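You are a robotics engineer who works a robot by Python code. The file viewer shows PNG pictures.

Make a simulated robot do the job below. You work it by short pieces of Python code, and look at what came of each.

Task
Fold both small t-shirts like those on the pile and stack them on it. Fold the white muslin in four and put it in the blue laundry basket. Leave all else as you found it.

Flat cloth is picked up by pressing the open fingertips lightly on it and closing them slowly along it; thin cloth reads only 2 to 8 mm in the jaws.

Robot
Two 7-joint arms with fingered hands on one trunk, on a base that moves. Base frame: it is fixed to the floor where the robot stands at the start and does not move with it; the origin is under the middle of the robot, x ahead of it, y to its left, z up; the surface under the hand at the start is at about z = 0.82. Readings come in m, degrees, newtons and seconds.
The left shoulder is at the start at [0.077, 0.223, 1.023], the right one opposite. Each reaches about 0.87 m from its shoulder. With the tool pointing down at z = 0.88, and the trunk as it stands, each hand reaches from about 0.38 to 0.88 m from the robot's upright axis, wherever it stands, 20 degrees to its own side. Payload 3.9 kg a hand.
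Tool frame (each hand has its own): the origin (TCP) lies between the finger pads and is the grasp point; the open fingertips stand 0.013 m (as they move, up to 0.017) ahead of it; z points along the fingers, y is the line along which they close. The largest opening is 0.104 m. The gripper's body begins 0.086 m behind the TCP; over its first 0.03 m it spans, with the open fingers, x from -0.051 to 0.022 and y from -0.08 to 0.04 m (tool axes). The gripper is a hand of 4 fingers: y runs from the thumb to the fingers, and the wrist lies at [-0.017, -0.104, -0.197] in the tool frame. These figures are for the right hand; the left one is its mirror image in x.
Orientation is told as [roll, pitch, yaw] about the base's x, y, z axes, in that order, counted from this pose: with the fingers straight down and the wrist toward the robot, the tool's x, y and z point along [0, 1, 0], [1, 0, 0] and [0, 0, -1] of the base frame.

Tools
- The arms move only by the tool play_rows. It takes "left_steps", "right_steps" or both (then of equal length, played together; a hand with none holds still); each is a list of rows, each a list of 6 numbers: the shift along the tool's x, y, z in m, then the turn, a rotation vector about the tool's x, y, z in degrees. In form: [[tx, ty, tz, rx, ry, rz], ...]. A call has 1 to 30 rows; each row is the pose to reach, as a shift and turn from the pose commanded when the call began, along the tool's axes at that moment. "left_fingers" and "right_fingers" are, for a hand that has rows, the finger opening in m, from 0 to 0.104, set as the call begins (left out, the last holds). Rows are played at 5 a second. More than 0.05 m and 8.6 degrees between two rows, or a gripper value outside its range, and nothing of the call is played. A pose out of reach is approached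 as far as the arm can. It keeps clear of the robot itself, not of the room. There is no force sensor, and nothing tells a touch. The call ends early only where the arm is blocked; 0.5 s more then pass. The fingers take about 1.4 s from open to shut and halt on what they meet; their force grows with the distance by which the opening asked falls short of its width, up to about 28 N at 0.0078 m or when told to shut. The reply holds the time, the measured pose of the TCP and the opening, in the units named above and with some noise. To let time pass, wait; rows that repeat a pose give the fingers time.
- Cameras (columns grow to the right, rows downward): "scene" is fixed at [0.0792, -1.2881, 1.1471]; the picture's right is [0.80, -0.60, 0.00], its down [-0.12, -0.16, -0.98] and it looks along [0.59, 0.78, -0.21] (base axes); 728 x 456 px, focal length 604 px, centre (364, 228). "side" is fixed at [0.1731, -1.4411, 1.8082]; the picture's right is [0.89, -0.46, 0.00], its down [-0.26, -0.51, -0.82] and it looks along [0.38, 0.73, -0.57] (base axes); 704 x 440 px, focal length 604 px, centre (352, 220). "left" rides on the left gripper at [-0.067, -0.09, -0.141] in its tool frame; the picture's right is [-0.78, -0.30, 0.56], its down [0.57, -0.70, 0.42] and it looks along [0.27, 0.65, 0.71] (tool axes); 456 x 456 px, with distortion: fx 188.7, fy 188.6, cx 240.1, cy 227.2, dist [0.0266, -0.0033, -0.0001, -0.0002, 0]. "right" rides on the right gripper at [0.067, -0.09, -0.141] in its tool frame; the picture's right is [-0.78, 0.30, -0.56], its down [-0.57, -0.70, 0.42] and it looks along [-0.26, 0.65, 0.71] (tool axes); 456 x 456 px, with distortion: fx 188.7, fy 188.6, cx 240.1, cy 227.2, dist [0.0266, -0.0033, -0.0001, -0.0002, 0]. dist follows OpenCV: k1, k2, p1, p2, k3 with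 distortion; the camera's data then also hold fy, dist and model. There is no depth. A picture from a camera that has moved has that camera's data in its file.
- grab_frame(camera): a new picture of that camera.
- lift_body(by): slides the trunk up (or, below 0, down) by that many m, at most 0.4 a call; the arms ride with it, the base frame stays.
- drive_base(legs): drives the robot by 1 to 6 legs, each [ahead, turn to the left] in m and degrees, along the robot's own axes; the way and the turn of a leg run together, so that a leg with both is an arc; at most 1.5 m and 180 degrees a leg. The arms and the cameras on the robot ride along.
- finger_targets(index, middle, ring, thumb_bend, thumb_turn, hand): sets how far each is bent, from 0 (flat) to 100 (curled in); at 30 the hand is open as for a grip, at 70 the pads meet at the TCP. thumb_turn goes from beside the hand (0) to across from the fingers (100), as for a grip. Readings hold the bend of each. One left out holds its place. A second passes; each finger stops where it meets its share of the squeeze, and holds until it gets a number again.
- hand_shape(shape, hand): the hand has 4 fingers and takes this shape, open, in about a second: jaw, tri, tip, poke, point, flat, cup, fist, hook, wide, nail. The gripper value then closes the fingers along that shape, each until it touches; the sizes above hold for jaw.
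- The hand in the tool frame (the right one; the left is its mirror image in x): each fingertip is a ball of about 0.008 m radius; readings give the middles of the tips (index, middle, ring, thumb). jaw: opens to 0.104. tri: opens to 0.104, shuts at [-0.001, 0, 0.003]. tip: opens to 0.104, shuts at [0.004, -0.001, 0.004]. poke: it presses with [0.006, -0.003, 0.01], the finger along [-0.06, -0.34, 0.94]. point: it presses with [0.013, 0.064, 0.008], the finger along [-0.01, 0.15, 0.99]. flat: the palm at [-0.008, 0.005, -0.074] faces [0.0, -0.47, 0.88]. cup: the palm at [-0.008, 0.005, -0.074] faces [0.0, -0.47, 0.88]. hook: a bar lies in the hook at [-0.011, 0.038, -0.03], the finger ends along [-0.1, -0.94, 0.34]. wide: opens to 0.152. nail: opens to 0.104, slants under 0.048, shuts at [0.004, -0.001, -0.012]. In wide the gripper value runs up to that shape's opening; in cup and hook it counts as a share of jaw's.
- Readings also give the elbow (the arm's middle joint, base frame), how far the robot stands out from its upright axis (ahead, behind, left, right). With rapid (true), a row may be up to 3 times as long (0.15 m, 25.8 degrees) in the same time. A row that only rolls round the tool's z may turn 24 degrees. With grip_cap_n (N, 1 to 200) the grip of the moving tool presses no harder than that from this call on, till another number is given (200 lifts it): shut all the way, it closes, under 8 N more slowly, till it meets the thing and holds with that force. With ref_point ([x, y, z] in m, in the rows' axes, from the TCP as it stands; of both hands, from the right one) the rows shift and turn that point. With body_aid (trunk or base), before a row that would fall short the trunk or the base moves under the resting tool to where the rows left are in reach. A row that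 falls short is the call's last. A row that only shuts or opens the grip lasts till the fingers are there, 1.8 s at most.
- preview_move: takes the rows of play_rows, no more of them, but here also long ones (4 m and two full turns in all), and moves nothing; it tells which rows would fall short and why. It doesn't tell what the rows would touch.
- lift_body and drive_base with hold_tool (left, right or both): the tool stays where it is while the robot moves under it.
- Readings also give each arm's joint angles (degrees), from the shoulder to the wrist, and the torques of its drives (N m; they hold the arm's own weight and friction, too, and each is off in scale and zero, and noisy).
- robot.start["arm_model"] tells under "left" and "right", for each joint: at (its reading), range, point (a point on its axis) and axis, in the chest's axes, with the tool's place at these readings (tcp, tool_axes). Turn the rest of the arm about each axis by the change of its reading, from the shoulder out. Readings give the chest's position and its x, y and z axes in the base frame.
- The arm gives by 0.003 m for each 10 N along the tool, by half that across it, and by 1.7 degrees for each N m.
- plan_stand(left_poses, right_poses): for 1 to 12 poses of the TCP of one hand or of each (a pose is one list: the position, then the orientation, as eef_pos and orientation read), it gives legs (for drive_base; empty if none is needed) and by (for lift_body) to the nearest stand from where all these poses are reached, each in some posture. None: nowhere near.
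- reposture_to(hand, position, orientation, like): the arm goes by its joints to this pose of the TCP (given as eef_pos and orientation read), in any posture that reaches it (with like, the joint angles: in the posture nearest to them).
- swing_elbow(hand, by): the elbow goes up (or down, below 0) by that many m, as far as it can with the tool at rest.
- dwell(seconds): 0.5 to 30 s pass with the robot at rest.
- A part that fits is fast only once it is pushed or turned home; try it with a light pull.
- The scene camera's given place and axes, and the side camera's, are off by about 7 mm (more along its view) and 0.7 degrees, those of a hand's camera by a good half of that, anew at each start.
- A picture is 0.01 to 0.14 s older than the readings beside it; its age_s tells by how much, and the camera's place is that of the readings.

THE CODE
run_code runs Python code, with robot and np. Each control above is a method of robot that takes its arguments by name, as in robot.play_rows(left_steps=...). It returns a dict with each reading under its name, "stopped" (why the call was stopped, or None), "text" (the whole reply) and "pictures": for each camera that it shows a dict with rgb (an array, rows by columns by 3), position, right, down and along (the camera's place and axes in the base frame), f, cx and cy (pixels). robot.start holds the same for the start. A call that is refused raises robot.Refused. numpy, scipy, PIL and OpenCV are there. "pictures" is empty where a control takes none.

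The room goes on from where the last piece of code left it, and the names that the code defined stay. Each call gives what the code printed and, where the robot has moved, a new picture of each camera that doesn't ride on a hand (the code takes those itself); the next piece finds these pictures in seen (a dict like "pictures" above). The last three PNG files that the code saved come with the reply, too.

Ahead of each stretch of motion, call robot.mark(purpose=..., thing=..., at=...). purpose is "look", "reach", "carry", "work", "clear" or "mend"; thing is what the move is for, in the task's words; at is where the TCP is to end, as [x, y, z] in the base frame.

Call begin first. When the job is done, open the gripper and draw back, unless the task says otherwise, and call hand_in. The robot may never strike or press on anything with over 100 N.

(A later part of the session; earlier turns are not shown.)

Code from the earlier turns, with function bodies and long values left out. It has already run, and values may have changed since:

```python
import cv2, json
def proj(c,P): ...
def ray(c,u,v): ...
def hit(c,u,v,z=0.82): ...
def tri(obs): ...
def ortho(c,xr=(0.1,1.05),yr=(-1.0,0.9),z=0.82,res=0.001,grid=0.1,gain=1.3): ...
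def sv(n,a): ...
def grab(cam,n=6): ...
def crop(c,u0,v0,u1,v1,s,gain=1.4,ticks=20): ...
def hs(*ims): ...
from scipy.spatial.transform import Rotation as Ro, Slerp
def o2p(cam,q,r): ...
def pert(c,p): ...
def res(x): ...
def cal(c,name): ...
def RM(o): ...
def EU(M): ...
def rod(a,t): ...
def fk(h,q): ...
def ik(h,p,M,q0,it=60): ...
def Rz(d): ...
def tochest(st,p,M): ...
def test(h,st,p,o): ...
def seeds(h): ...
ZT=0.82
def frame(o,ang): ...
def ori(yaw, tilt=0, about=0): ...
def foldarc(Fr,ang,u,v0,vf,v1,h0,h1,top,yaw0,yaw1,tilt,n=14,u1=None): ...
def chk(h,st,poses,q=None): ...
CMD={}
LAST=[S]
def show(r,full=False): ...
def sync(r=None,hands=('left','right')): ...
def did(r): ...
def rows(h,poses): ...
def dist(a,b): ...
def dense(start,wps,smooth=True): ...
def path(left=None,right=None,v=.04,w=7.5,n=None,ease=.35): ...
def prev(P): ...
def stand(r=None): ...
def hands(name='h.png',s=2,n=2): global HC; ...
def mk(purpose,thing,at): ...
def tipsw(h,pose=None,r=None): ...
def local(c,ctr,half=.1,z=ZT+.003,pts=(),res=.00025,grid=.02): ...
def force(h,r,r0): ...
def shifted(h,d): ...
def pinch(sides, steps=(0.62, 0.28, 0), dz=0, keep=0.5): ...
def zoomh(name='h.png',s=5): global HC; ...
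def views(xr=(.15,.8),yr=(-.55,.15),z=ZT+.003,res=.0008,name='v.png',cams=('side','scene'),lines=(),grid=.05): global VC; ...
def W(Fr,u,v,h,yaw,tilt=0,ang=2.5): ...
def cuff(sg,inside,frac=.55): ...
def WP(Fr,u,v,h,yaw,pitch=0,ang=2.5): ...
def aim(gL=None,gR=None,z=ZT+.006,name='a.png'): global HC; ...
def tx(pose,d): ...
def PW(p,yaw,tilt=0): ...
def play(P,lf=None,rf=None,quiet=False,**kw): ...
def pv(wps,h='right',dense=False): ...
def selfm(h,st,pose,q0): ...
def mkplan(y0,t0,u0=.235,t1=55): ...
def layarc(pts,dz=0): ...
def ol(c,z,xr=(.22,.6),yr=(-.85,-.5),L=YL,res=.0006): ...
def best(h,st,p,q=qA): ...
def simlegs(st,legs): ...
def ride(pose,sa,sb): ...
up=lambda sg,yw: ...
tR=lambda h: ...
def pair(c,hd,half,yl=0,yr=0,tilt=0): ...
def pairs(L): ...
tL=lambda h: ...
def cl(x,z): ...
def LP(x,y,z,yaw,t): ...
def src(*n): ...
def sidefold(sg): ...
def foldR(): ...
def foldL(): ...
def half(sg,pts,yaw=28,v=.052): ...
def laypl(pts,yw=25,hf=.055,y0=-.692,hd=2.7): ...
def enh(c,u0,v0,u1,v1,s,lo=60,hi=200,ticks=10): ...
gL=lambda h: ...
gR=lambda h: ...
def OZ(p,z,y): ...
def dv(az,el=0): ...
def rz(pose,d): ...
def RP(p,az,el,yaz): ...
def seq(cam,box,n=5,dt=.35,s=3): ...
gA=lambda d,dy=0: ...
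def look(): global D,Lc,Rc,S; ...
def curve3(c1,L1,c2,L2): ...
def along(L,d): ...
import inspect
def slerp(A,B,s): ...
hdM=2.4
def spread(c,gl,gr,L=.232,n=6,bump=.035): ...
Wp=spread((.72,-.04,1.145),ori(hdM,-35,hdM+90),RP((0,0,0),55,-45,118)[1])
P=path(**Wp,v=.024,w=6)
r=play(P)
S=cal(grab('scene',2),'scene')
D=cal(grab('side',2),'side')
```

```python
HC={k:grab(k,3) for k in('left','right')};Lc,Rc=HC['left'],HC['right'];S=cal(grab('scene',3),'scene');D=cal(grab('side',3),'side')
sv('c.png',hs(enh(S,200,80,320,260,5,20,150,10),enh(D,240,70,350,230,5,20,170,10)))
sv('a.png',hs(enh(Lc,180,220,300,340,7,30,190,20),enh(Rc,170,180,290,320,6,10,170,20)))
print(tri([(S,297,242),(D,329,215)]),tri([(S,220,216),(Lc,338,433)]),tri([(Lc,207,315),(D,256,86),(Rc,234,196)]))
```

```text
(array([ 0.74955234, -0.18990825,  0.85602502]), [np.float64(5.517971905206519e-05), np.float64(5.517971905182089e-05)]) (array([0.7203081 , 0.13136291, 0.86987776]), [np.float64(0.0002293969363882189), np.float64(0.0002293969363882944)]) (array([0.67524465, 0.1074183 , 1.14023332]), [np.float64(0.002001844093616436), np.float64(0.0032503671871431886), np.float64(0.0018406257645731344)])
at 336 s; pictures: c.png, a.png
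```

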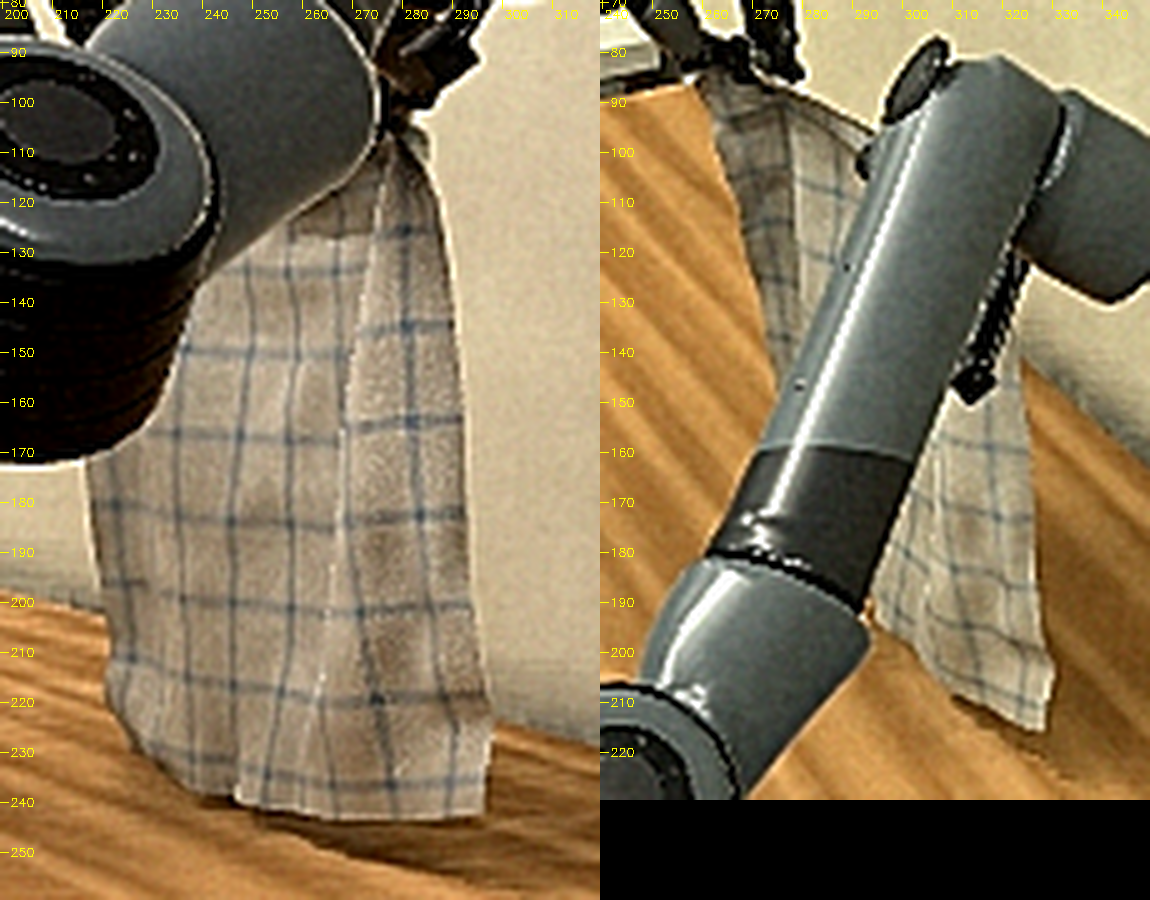

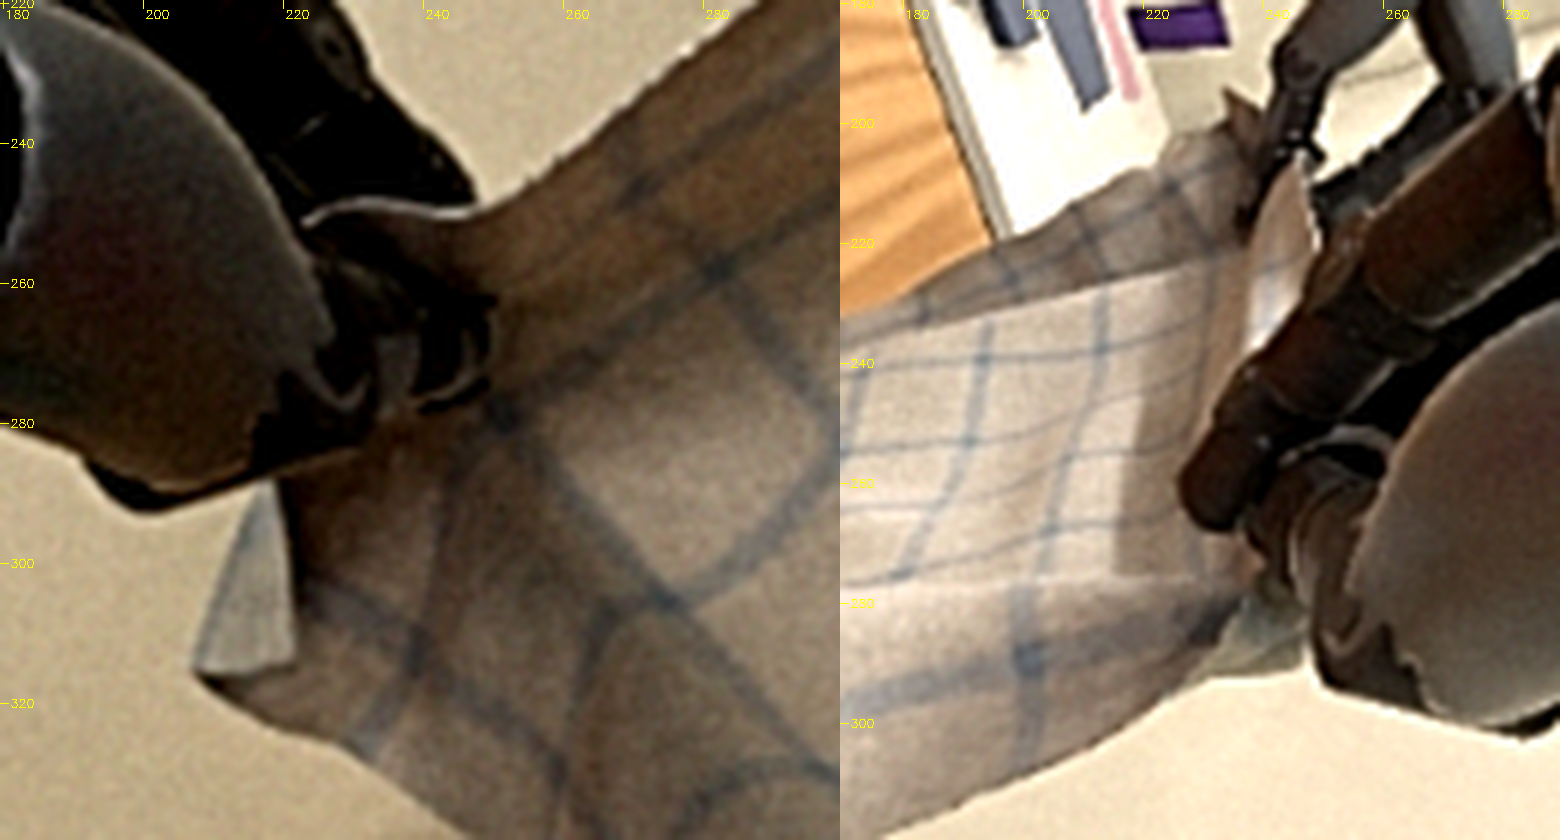

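```python
def two(x,z,half=.118,y0=-.04,t=-35,R=(35,-52,70)):
    c=np.array([x,y0+(x-.72)*np.tan(np.radians(hdM)),z]);n=dv(hdM+90)
    return (c+half*n,ori(hdM,t,hdM+90)),RP(c-half*n,*R)
def twos(L): x=[two(*a) for a in L];return dict(left=[a for a,b in x],right=[b for a,b in x])
P=path(**twos([(.735,1.125)]),w=6)
Pall=path(**twos([(.735,1.125),(.70,1.07),(.60,.99),(.50,.92,.118,-.04,-30),(.42,.87,.118,-.04,-25,(35,-62,70))]),v=.03)
r=prev(Pall)
if 'every row' in r['text']:
    mk('work','lay white muslin flat on the table',(.42,-.17,.87))
    r=play(P)
    HC={k:grab(k,3) for k in('left','right')};Lc,Rc=HC['left'],HC['right'];S=cal(grab('scene',2),'scene');D=cal(grab('side',2),'side')
    sv('c.png',hs(enh(S,200,80,320,260,5,20,150,10),enh(D,240,70,350,230,5,20,170,10)))
    sv('a.png',hs(enh(Lc,156,156,456,456,3,30,190,20),enh(Rc,0,156,300,456,3,10,170,20)))
```

```text
preview: every row is in reach
left fingertips at the last pose, as now bent (base frame): [[0.418, 0.058, 0.869], [0.417, 0.076, 0.869], [0.414, 0.094, 0.872], [0.409, 0.066, 0.867]]
right fingertips at the last pose, as now bent (base frame): [[0.421, -0.164, 0.87], [0.439, -0.166, 0.874], [0.452, -0.181, 0.881], [0.427, -0.169, 0.878]]
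t=337.7 stopped: None chest [ 0.078 -0.157  1.263] base [0.0763, -0.158, 22.1]
left p=[0.7299, 0.077, 1.1264] o=[-0.2, -35.1, 2.7] w=0.0000 elbow=[0.25 0.27 1.14] err(mm)=[-0.2 -1.5  1.4]
right p=[0.7401, -0.1587, 1.127] o=[-20.7, -32.5, 69.8] w=0.0021 elbow=[ 0.37 -0.53  1.1 ] err(mm)=[ 0.2 -1.4  2. ]
at 338 s; pictures: scene, side, c.png, a.png
```

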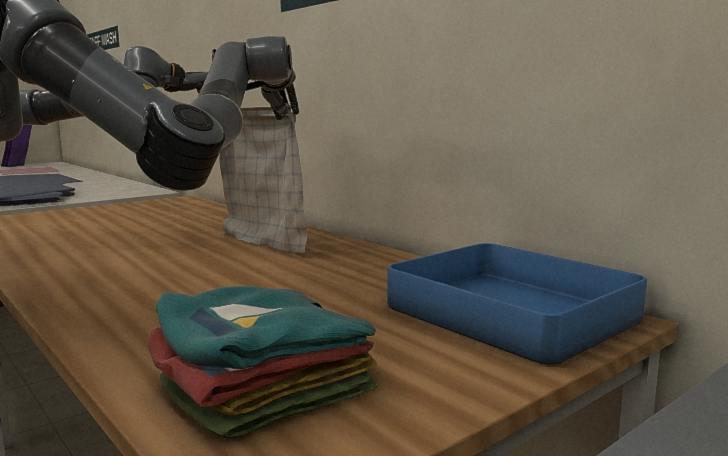

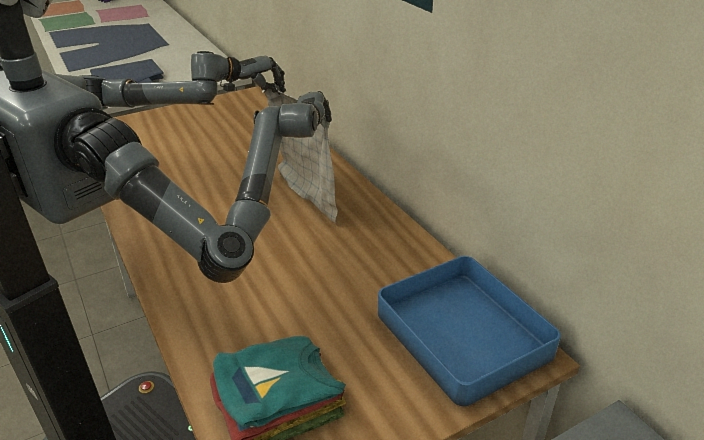

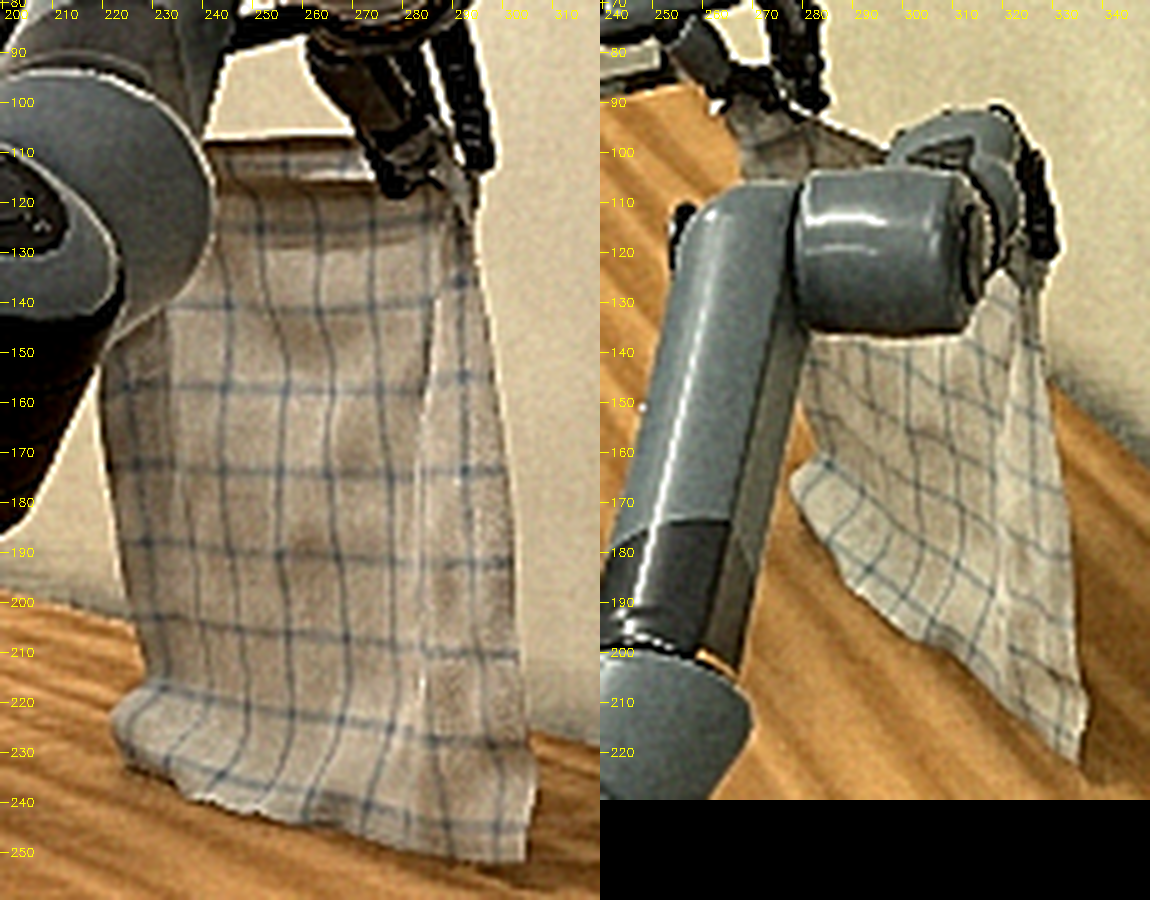

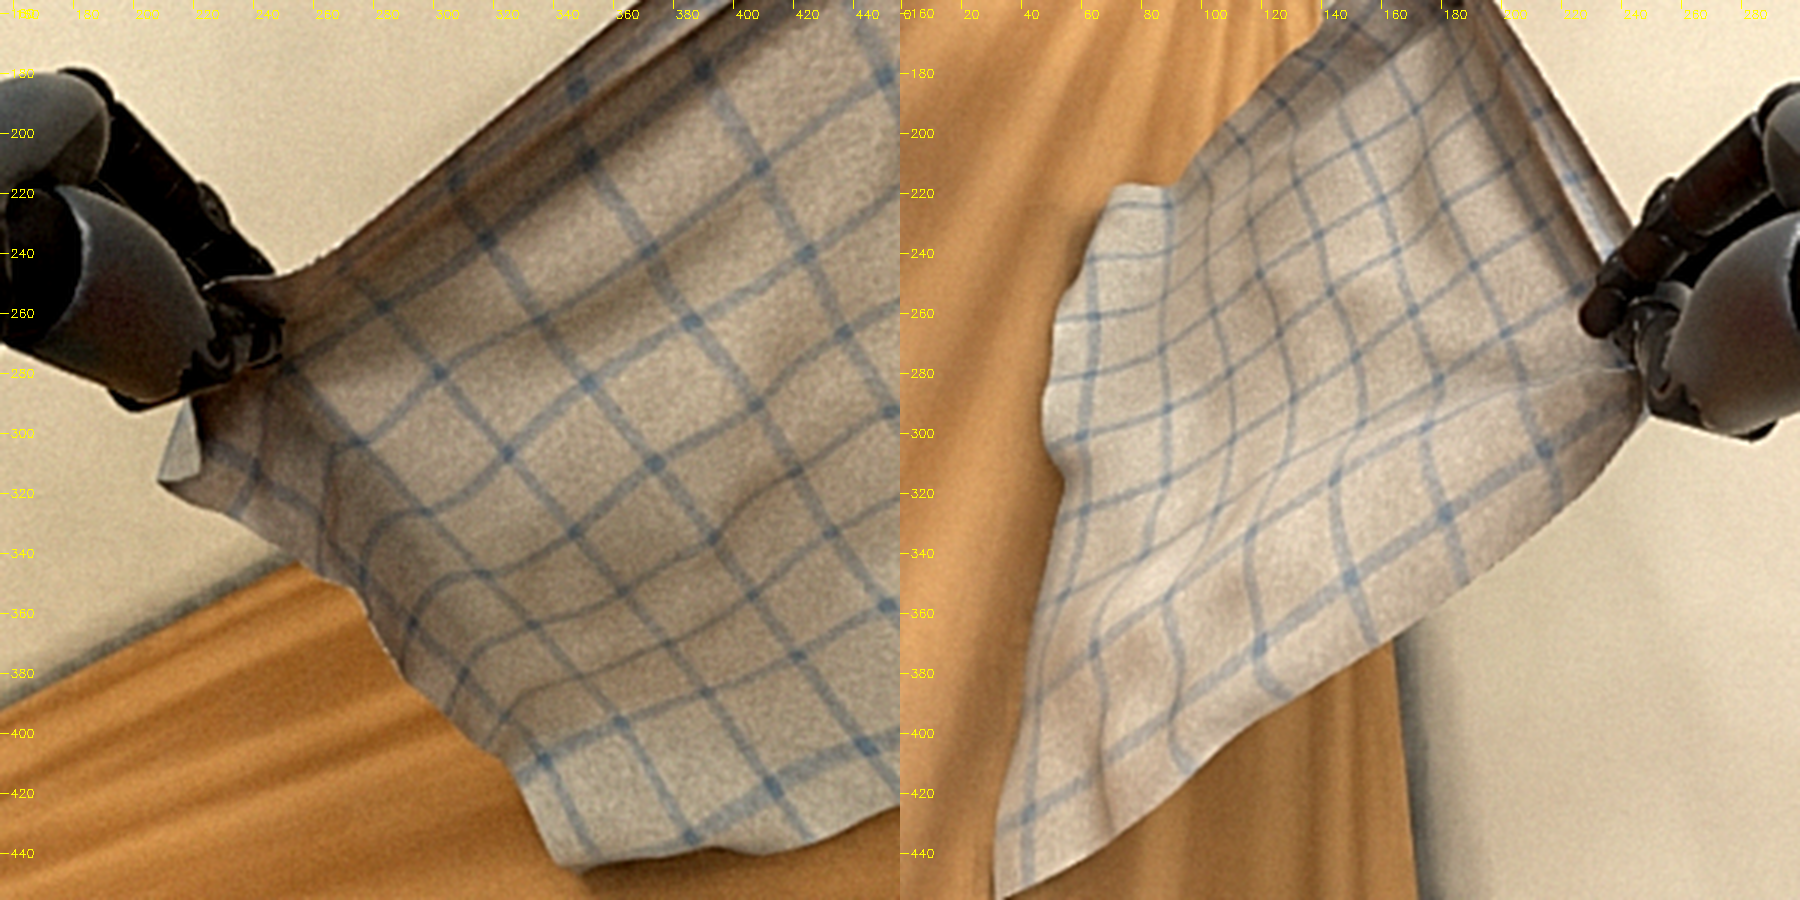

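```python
for n,o in {'D':[(S,222,226),(D,278,166),(Lc,342,443),(Rc,70,217)],'Dk':[(S,229,216),(D,281,160),(Lc,322,408),(Rc,90,218)],'B':[(S,305,252),(D,335,232)],'x1':[(Lc,386,435),(Rc,65,261)],'x2':[(Lc,414,416),(Rc,89,258)],'x3':[(Lc,362,395),(Rc,102,235)],'m':[(S,262,242),(D,302,196),(Rc,54,316)]}.items():
    p,e=tri(o);print(n,p.round(3),np.round(e,4))
Lc2=grab('left',1);S2=grab('scene',2);sv('c.png',seq('scene',(200,180,320,270),3,.5,5))
```

```text
D [0.726 0.134 0.846] [0.0033 0.0057 0.002  0.0028]
Dk [0.748 0.138 0.866] [0.0005 0.0078 0.0067 0.0054]
B [ 0.731 -0.257  0.849] [0.0036 0.0036]
x1 [0.769 0.096 0.761] [0.0054 0.0054]
x2 [0.749 0.037 0.855] [0.015 0.015]
x3 [0.758 0.077 0.881] [0.0076 0.0076]
m [ 0.735 -0.06   0.841] [0.0067 0.0117 0.0107]
at 338 s; pictures: c.png
```

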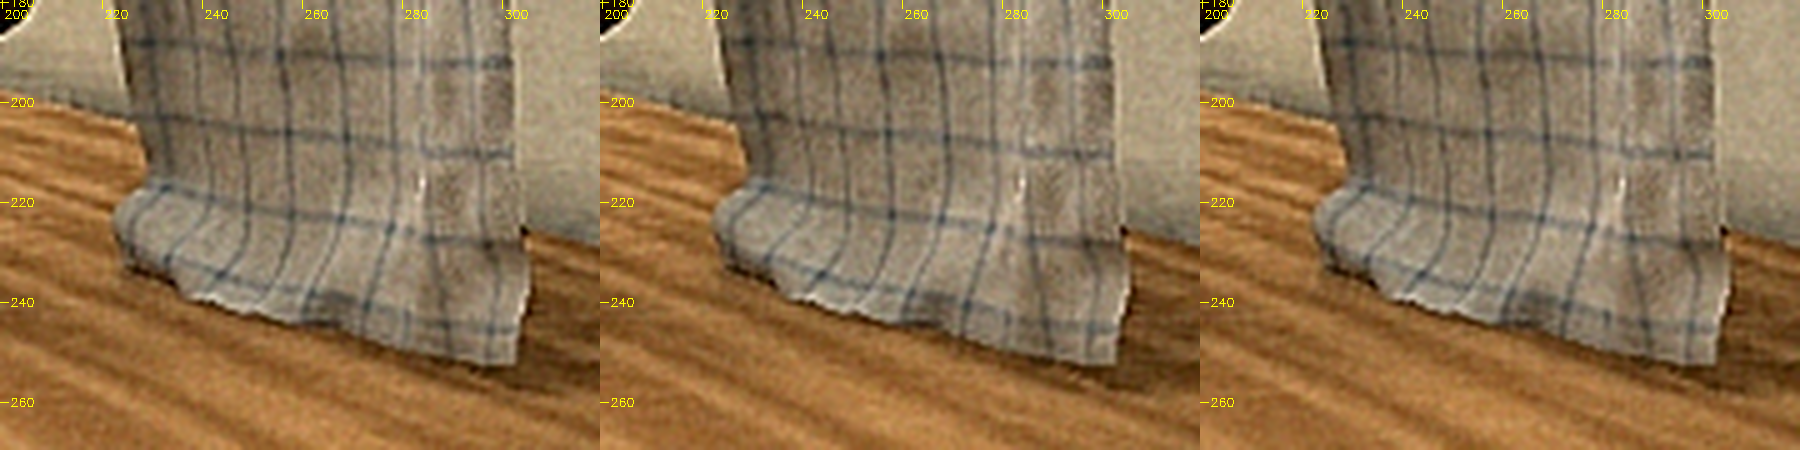

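```python
def two(x,z,t,half=.118,y0=-.04,yr=62,yl=0):
    c=np.array([x,y0+(x-.72)*np.tan(np.radians(hdM)),z]);return pair(c,hdM,half,yl,yr,t)
Wp=twos([(.50,1.135,-20),(.415,1.125,-12),(.425,1.095,-10),(.49,1.055,-5),(.58,.98,0),(.665,.905,6),(.715,.862,10)])
P=path(**Wp,v=.028,w=7);print(len(P['left']))
r=prev(P)
if 'every row' in r['text']:
    mk('work','lay white muslin flat on the table',Wp['right'][-1][0])
    r=play(P)
    hands()
    views((.3,.85),(-.32,.24),res=.0007)
```

```text
26
preview: left hand would fall short: row 10, 11, 12, 13 (row 10: the arm would meet the robot's body; short by 0.017 m and 1.0 degrees; another posture of the arm reaches the last pose; with body_aid the robot looks for a place from which the rows are in reach)
right hand would fall short: row 9, 10, 11, 12, 13, 14, 22, 23, 24, 25, 26 (row 9: joint 4, 7 at its end (1 is at the shoulder); short by 0.025 m and 2.0 degrees; another posture of the arm reaches the last pose; with body_aid the robot looks for a place from which the rows are in reach)
left fingertips at the last pose, as now bent (base frame): [[0.711, 0.069, 0.859], [0.71, 0.087, 0.859], [0.709, 0.105, 0.863], [0.702, 0.078, 0.863]]
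right
at 338 s; pictures: scene, side
```

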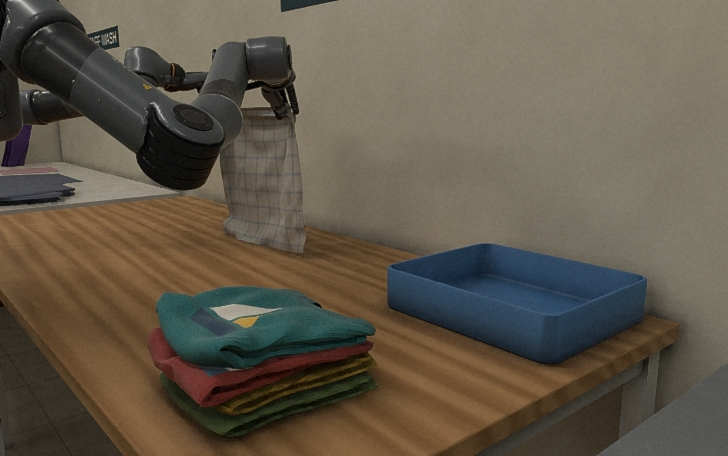

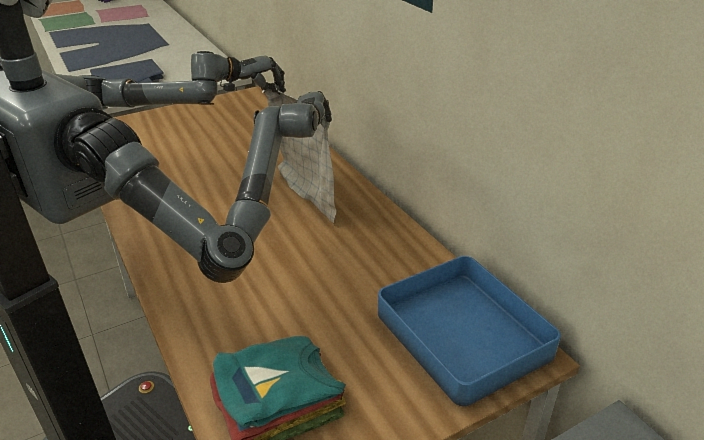

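```python
st=stand();print(st);Fm=frame(st[:2],st[2]);hdM=st[2]
def two(u,z,t,yr=55,yl=0,half=.118,v=0): return pair(Fm(u,v,z-ZT),hdM,half,yl,yr,t)
def prv(P):
    n=len(next(iter(P.values())));k=max(1,-(-n//30))
    r=robot.preview_move(**{h+'_steps':rows(h,(x[::-1][::k])[::-1]) for h,x in P.items()});t=[l[:230] for l in r['text'].split('\n') if 'fingertips' not in l];print(n,t);return 'every row' in r['text']
for u0,t0,y0,u1,t1,y1 in((.42,-20,55,.71,0,35),(.44,-15,45,.72,0,25),(.42,-10,45,.70,-10,45),(.44,-25,55,.72,-10,35)):
    Wp=twos([(.52,1.135,-25,60),(u0,1.125,t0,y0),(u0+.01,1.095,t0,y0),(u0+.075,1.055,t0*.7,y0),(u0+.165,.98,t1,(y0+y1)/2),(u1-.045,.905,t1,y1),(u1,.862,t1,y1)])
    P=path(**Wp,v=.028,w=7);prv(P)
```

```text
(0.078, -0.1571, np.float64(22.037617976590333), 1.2629)
26 ["left hand would fall short: row 11, 12, 13 (row 11: the arm would meet the robot's body; short by 0.029 m and 1.0 degrees; another posture of the arm reaches the last pose; with body_aid the robot looks for a place from which the ", "right hand would fall short: row 11, 12, 13 (row 11: the arm would meet the robot's body; short by 0.034 m and 2.0 degrees; another posture of the arm reaches the last pose; with body_aid the robot looks for a place from which the"]
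25 ["left hand would fall short: row 11 (row 11: the arm would meet the robot's body; short by 0.009 m and 1.0 degrees; another posture of the arm reaches the last pose; with body_aid the robot looks for a place from which the rows are", "right hand would fall short: row 11, 12 (row 11: the arm would meet the robot's body; short by 0.025 m and 6.0 degrees; another posture of the arm reaches the last pose; with body_aid the robot looks for a place from which the row"]
26 ["left hand would fall short: row 11, 12 (row 11: the arm would meet the robot's body; short by 0.011 m and 1.0 degrees; another posture of the arm reaches the last pose; with body_aid the robot looks for a place from which the rows", 'right hand would fall short: row 11, 12, 13 (row 11: joint 4, 6 at its end (1 is at the shoulder); short by 0.019 m and 3.0 degrees; another posture of the arm reaches the last pose; with body_aid the robot looks for a place from ']
25 ["left hand would fall short: row 11, 12 (row 11: the arm would meet the robot's body; short by 0.027 m and 0.0 degrees; another posture of the arm reaches the last pose; with body_aid the robot looks for a place from which the rows", "right hand would fall short: row 10, 11, 12, 13 (row 10: the arm would meet the robot's body; short by 0.004 m and 0.0 degrees; another posture of the arm reaches the last pose; with body_aid the robot looks for a place from which"]
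at 338 s; pictures: scene, side
```

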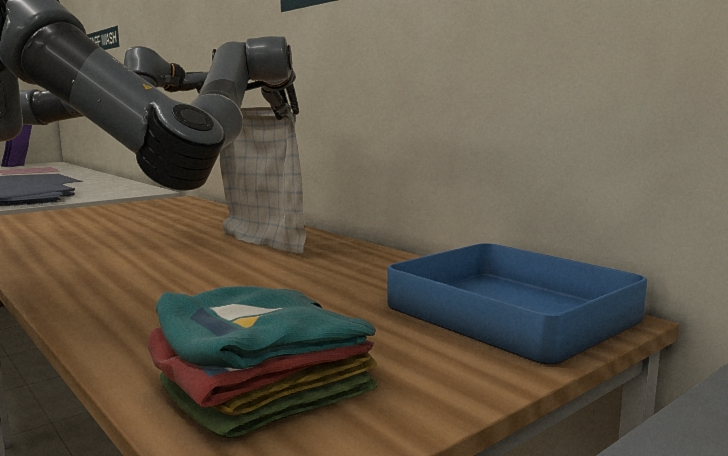

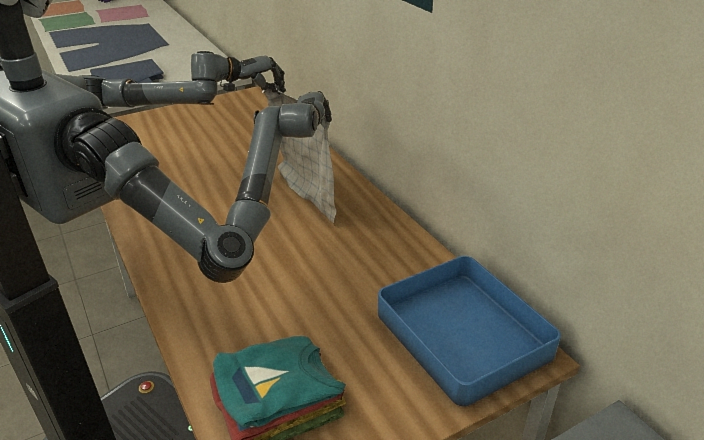

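```python
for u0,t0,y0,u1,t1,y1 in((.465,-12,45,.725,-3,32),(.48,-12,42,.735,-5,30)):
    Wp=twos([(.54,1.135,-22,55),(u0,1.125,t0,y0),(u0+.008,1.097,t0,y0),(u0+.07,1.055,t0*.7,y0),(u0+.16,.98,t1,(y0+y1)/2),(u1,.885,t1,y1)])
    P=path(**Wp,v=.027,w=7)
    if prv(P):
        mk('work','lay white muslin flat on the table',Wp['right'][-1][0])
        r=play(P)
        hands()
        views((.4,.95),(-.2,.36),res=.0007)
        break
```

```text
24 ['every row is in reach']
t=344.1 stopped: None chest [ 0.078 -0.156  1.264] base [0.0763, -0.158, 22.1]
left p=[0.7055, 0.2208, 0.8849] o=[0.3, -2.8, 21.8] w=0.0000 elbow=[0.25 0.18 1.06] err(mm)=[-0.3 -3.5 -0.1]
right p=[0.7922, 0.0059, 0.8854] o=[-1.4, -2.2, 54.4] w=0.0014 elbow=[ 0.44 -0.28  1.07] err(mm)=[-2.1  0.3  0.4]
at 344 s; pictures: scene, side, h.png, v.png
```

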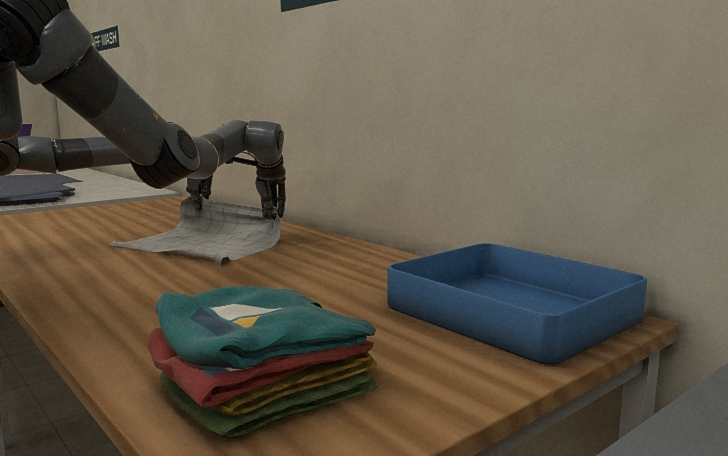

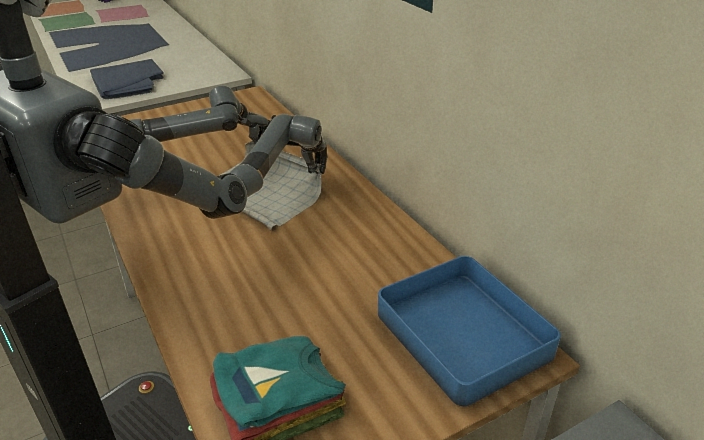

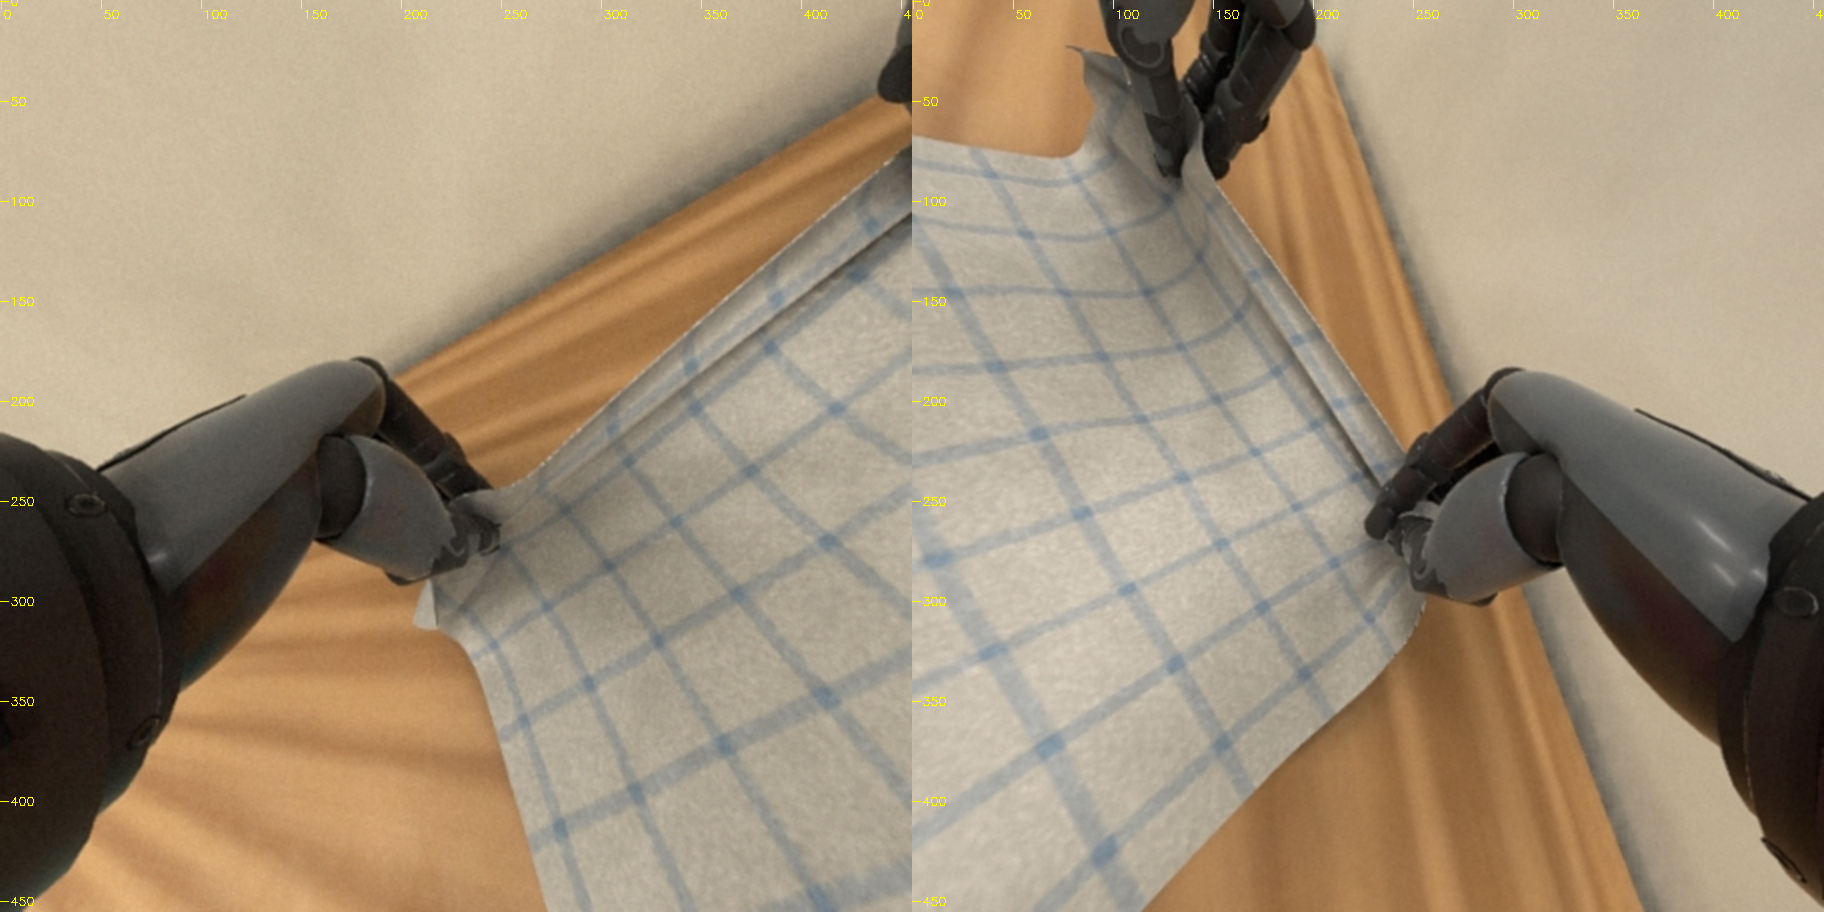

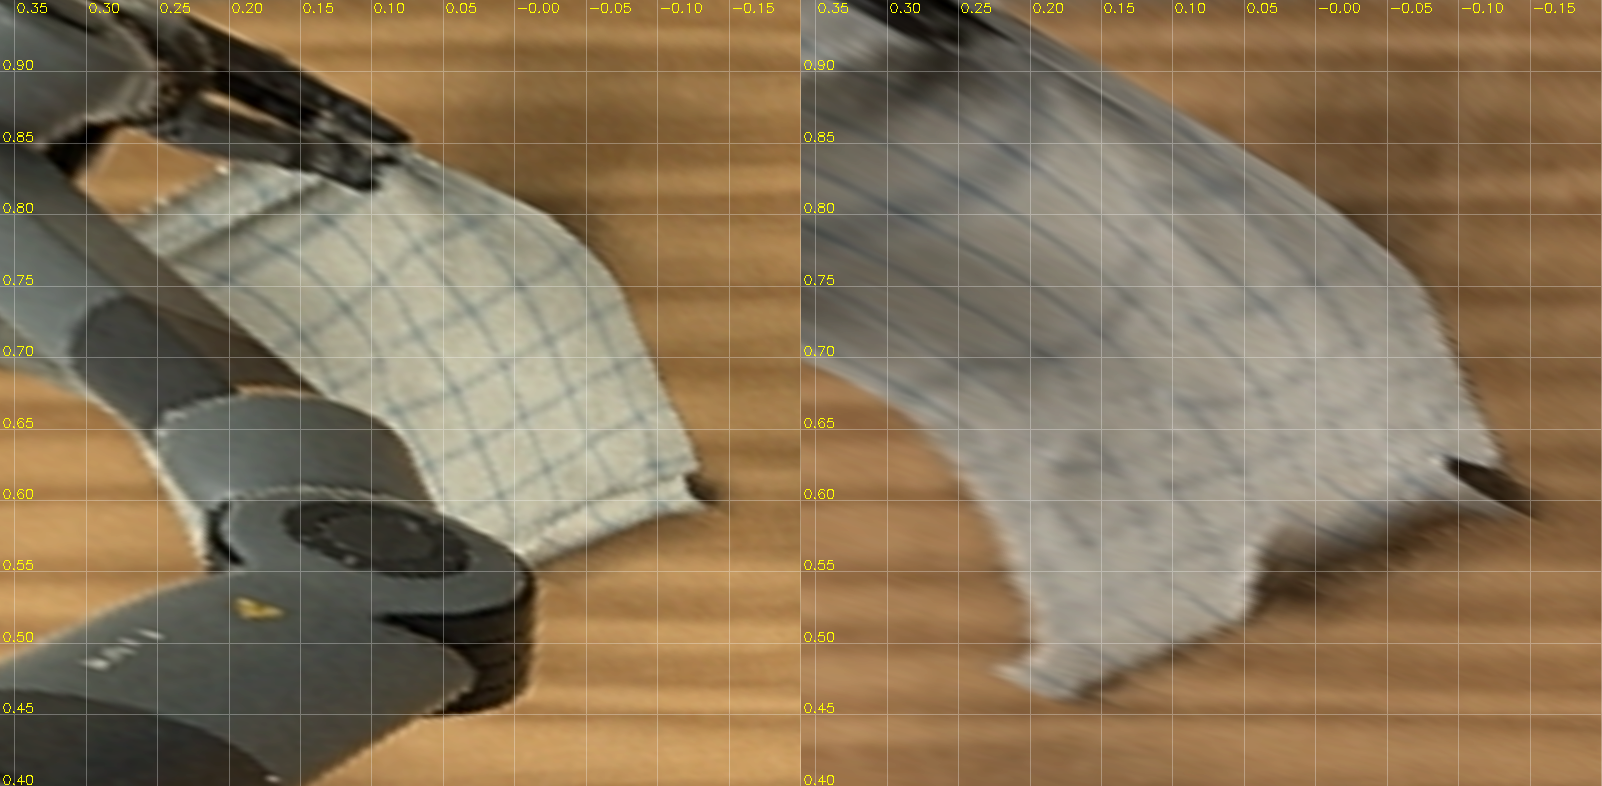

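```python
def toM(p):
    d=Rz(-hdM)@(np.array(p,float)-Fm(0,0,0));return d.round(3)
def orthoM(c,ur=(.38,.8),vr=(-.22,.24),h=.002,res=.0006,grid=.05,lines=(),gain=1.3,pts=()):
    B=Rz(-hdM);d=dict(c);d['position']=B@(c['position']-Fm(0,0,0))
    for k in('right','down','along'):d[k]=B@np.array(c[k])
    im=ortho(d,ur,vr,h,res,grid,gain)
    for l in lines: cv2.polylines(im,[np.array([[(vr[1]-p[1])/res,(ur[1]-p[0])/res] for p in l]).round().astype(np.int32)],False,(0,255,0),1)
    for p in pts:
        p=toM(p);cv2.circle(im,(int((vr[1]-p[1])/res),int((ur[1]-p[0])/res)),int(.008/res),(255,0,0),1)
    return im
def cams(n=4):
    global Lc,Rc,S,D
    Lc,Rc=grab('left',n),grab('right',n);S=cal(grab('scene',n+2),'scene');D=cal(grab('side',n+2),'side')
cams(6)
sv('c.png',hs(enh(S,100,190,290,275,6,30,150,10),enh(D,235,150,335,240,6,30,170,10)))
sv('a.png',hs(orthoM(Lc),orthoM(Rc)));sv('b.png',hs(orthoM(D),orthoM(S)))
print(LAST[0]['left_joint torques'],LAST[0]['right_joint torques'])
```

```text
[18.4, 4.32, 6.62, 8.67, -2.05, 0.29, -0.12] [16.62, 4.12, 3.75, 6.75, -1.12, 0.86, 0.07]
at 344 s; pictures: c.png, a.png, b.png
```

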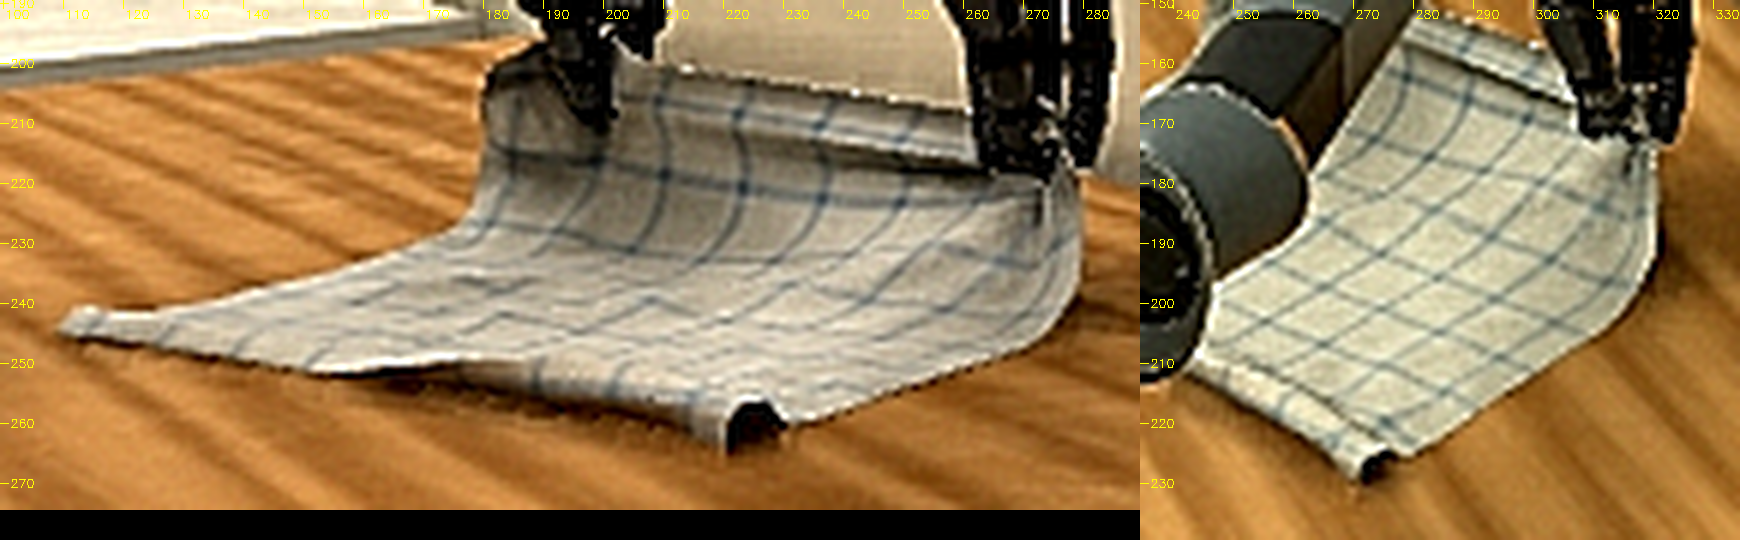

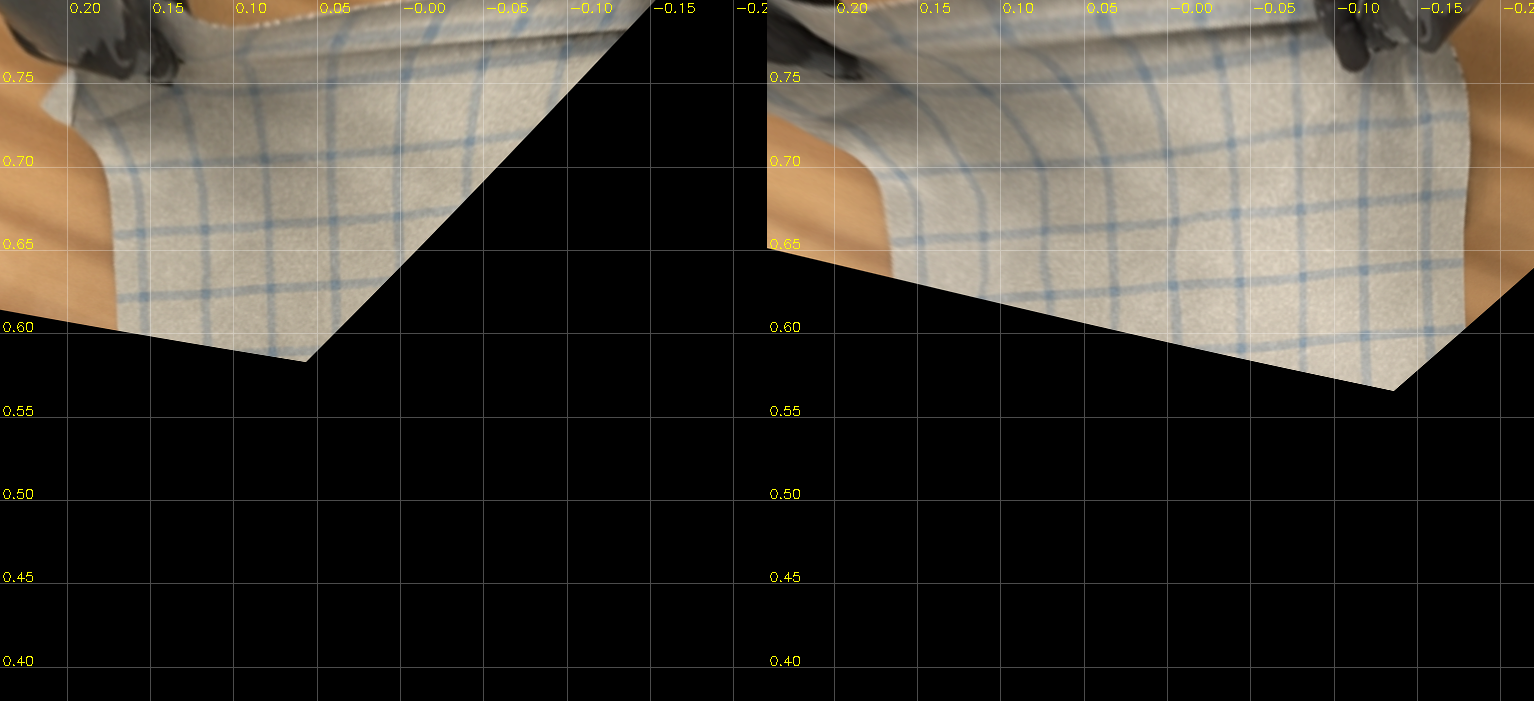

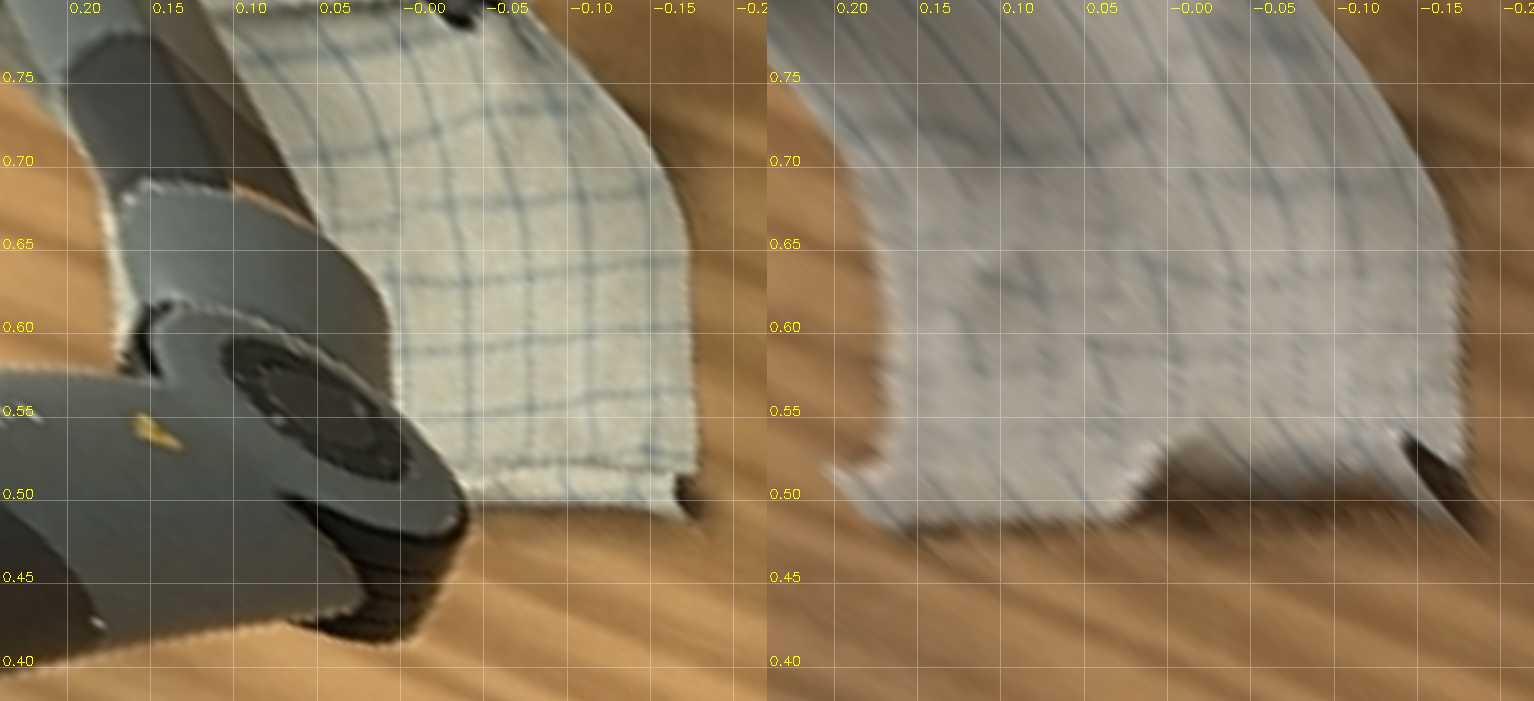

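```python
def two2(u,h,t,yr=30,yl=0,half=.115,v=0,du=0):
    a,b=pair(Fm(u,v,h),hdM,half,yl,yr,t);return a,(b[0]+du*dv(hdM),b[1])
def tw(L): x=[two2(*a) for a in L];return dict(left=[a for a,b in x],right=[b for a,b in x])
Wp=tw([(.69,.105,-8),(.64,.118,-14),(.58,.088,-22,28,0,.115,0,.006),(.53,.048,-28,26,0,.115,0,.012)])
P=path(**Wp,v=.022,w=6)
if prv({h:P[h]+tw([(.495,.018,-30,25,0,.115,0,.012)])[h] for h in P}):
    mk('work','fold white muslin in half',Fm(.51,-.115,.018))
    r=play(P);cams()
    sv('c.png',hs(enh(S,90,180,290,275,5,30,150,10),enh(D,200,130,335,240,5,30,170,10)))
    sv('a.png',hs(orthoM(Lc),orthoM(Rc)));hands()
```

```text
12 ['every row is in reach']
t=347.0 stopped: None chest [ 0.078 -0.157  1.264] base [0.0763, -0.158, 22.1]
left p=[0.525, 0.1455, 0.8707] o=[0.1, -27.9, 22.0] w=0.0000 elbow=[0.01 0.15 0.99] err(mm)=[-1.1 -2.9  2.7]
right p=[0.6214, -0.0603, 0.8701] o=[-13.1, -24.8, 51.0] w=0.0014 elbow=[ 0.22 -0.4   0.98] err(mm)=[-2.1  0.   2.1]
at 347 s; pictures: scene, side, c.png, a.png, h.png
```

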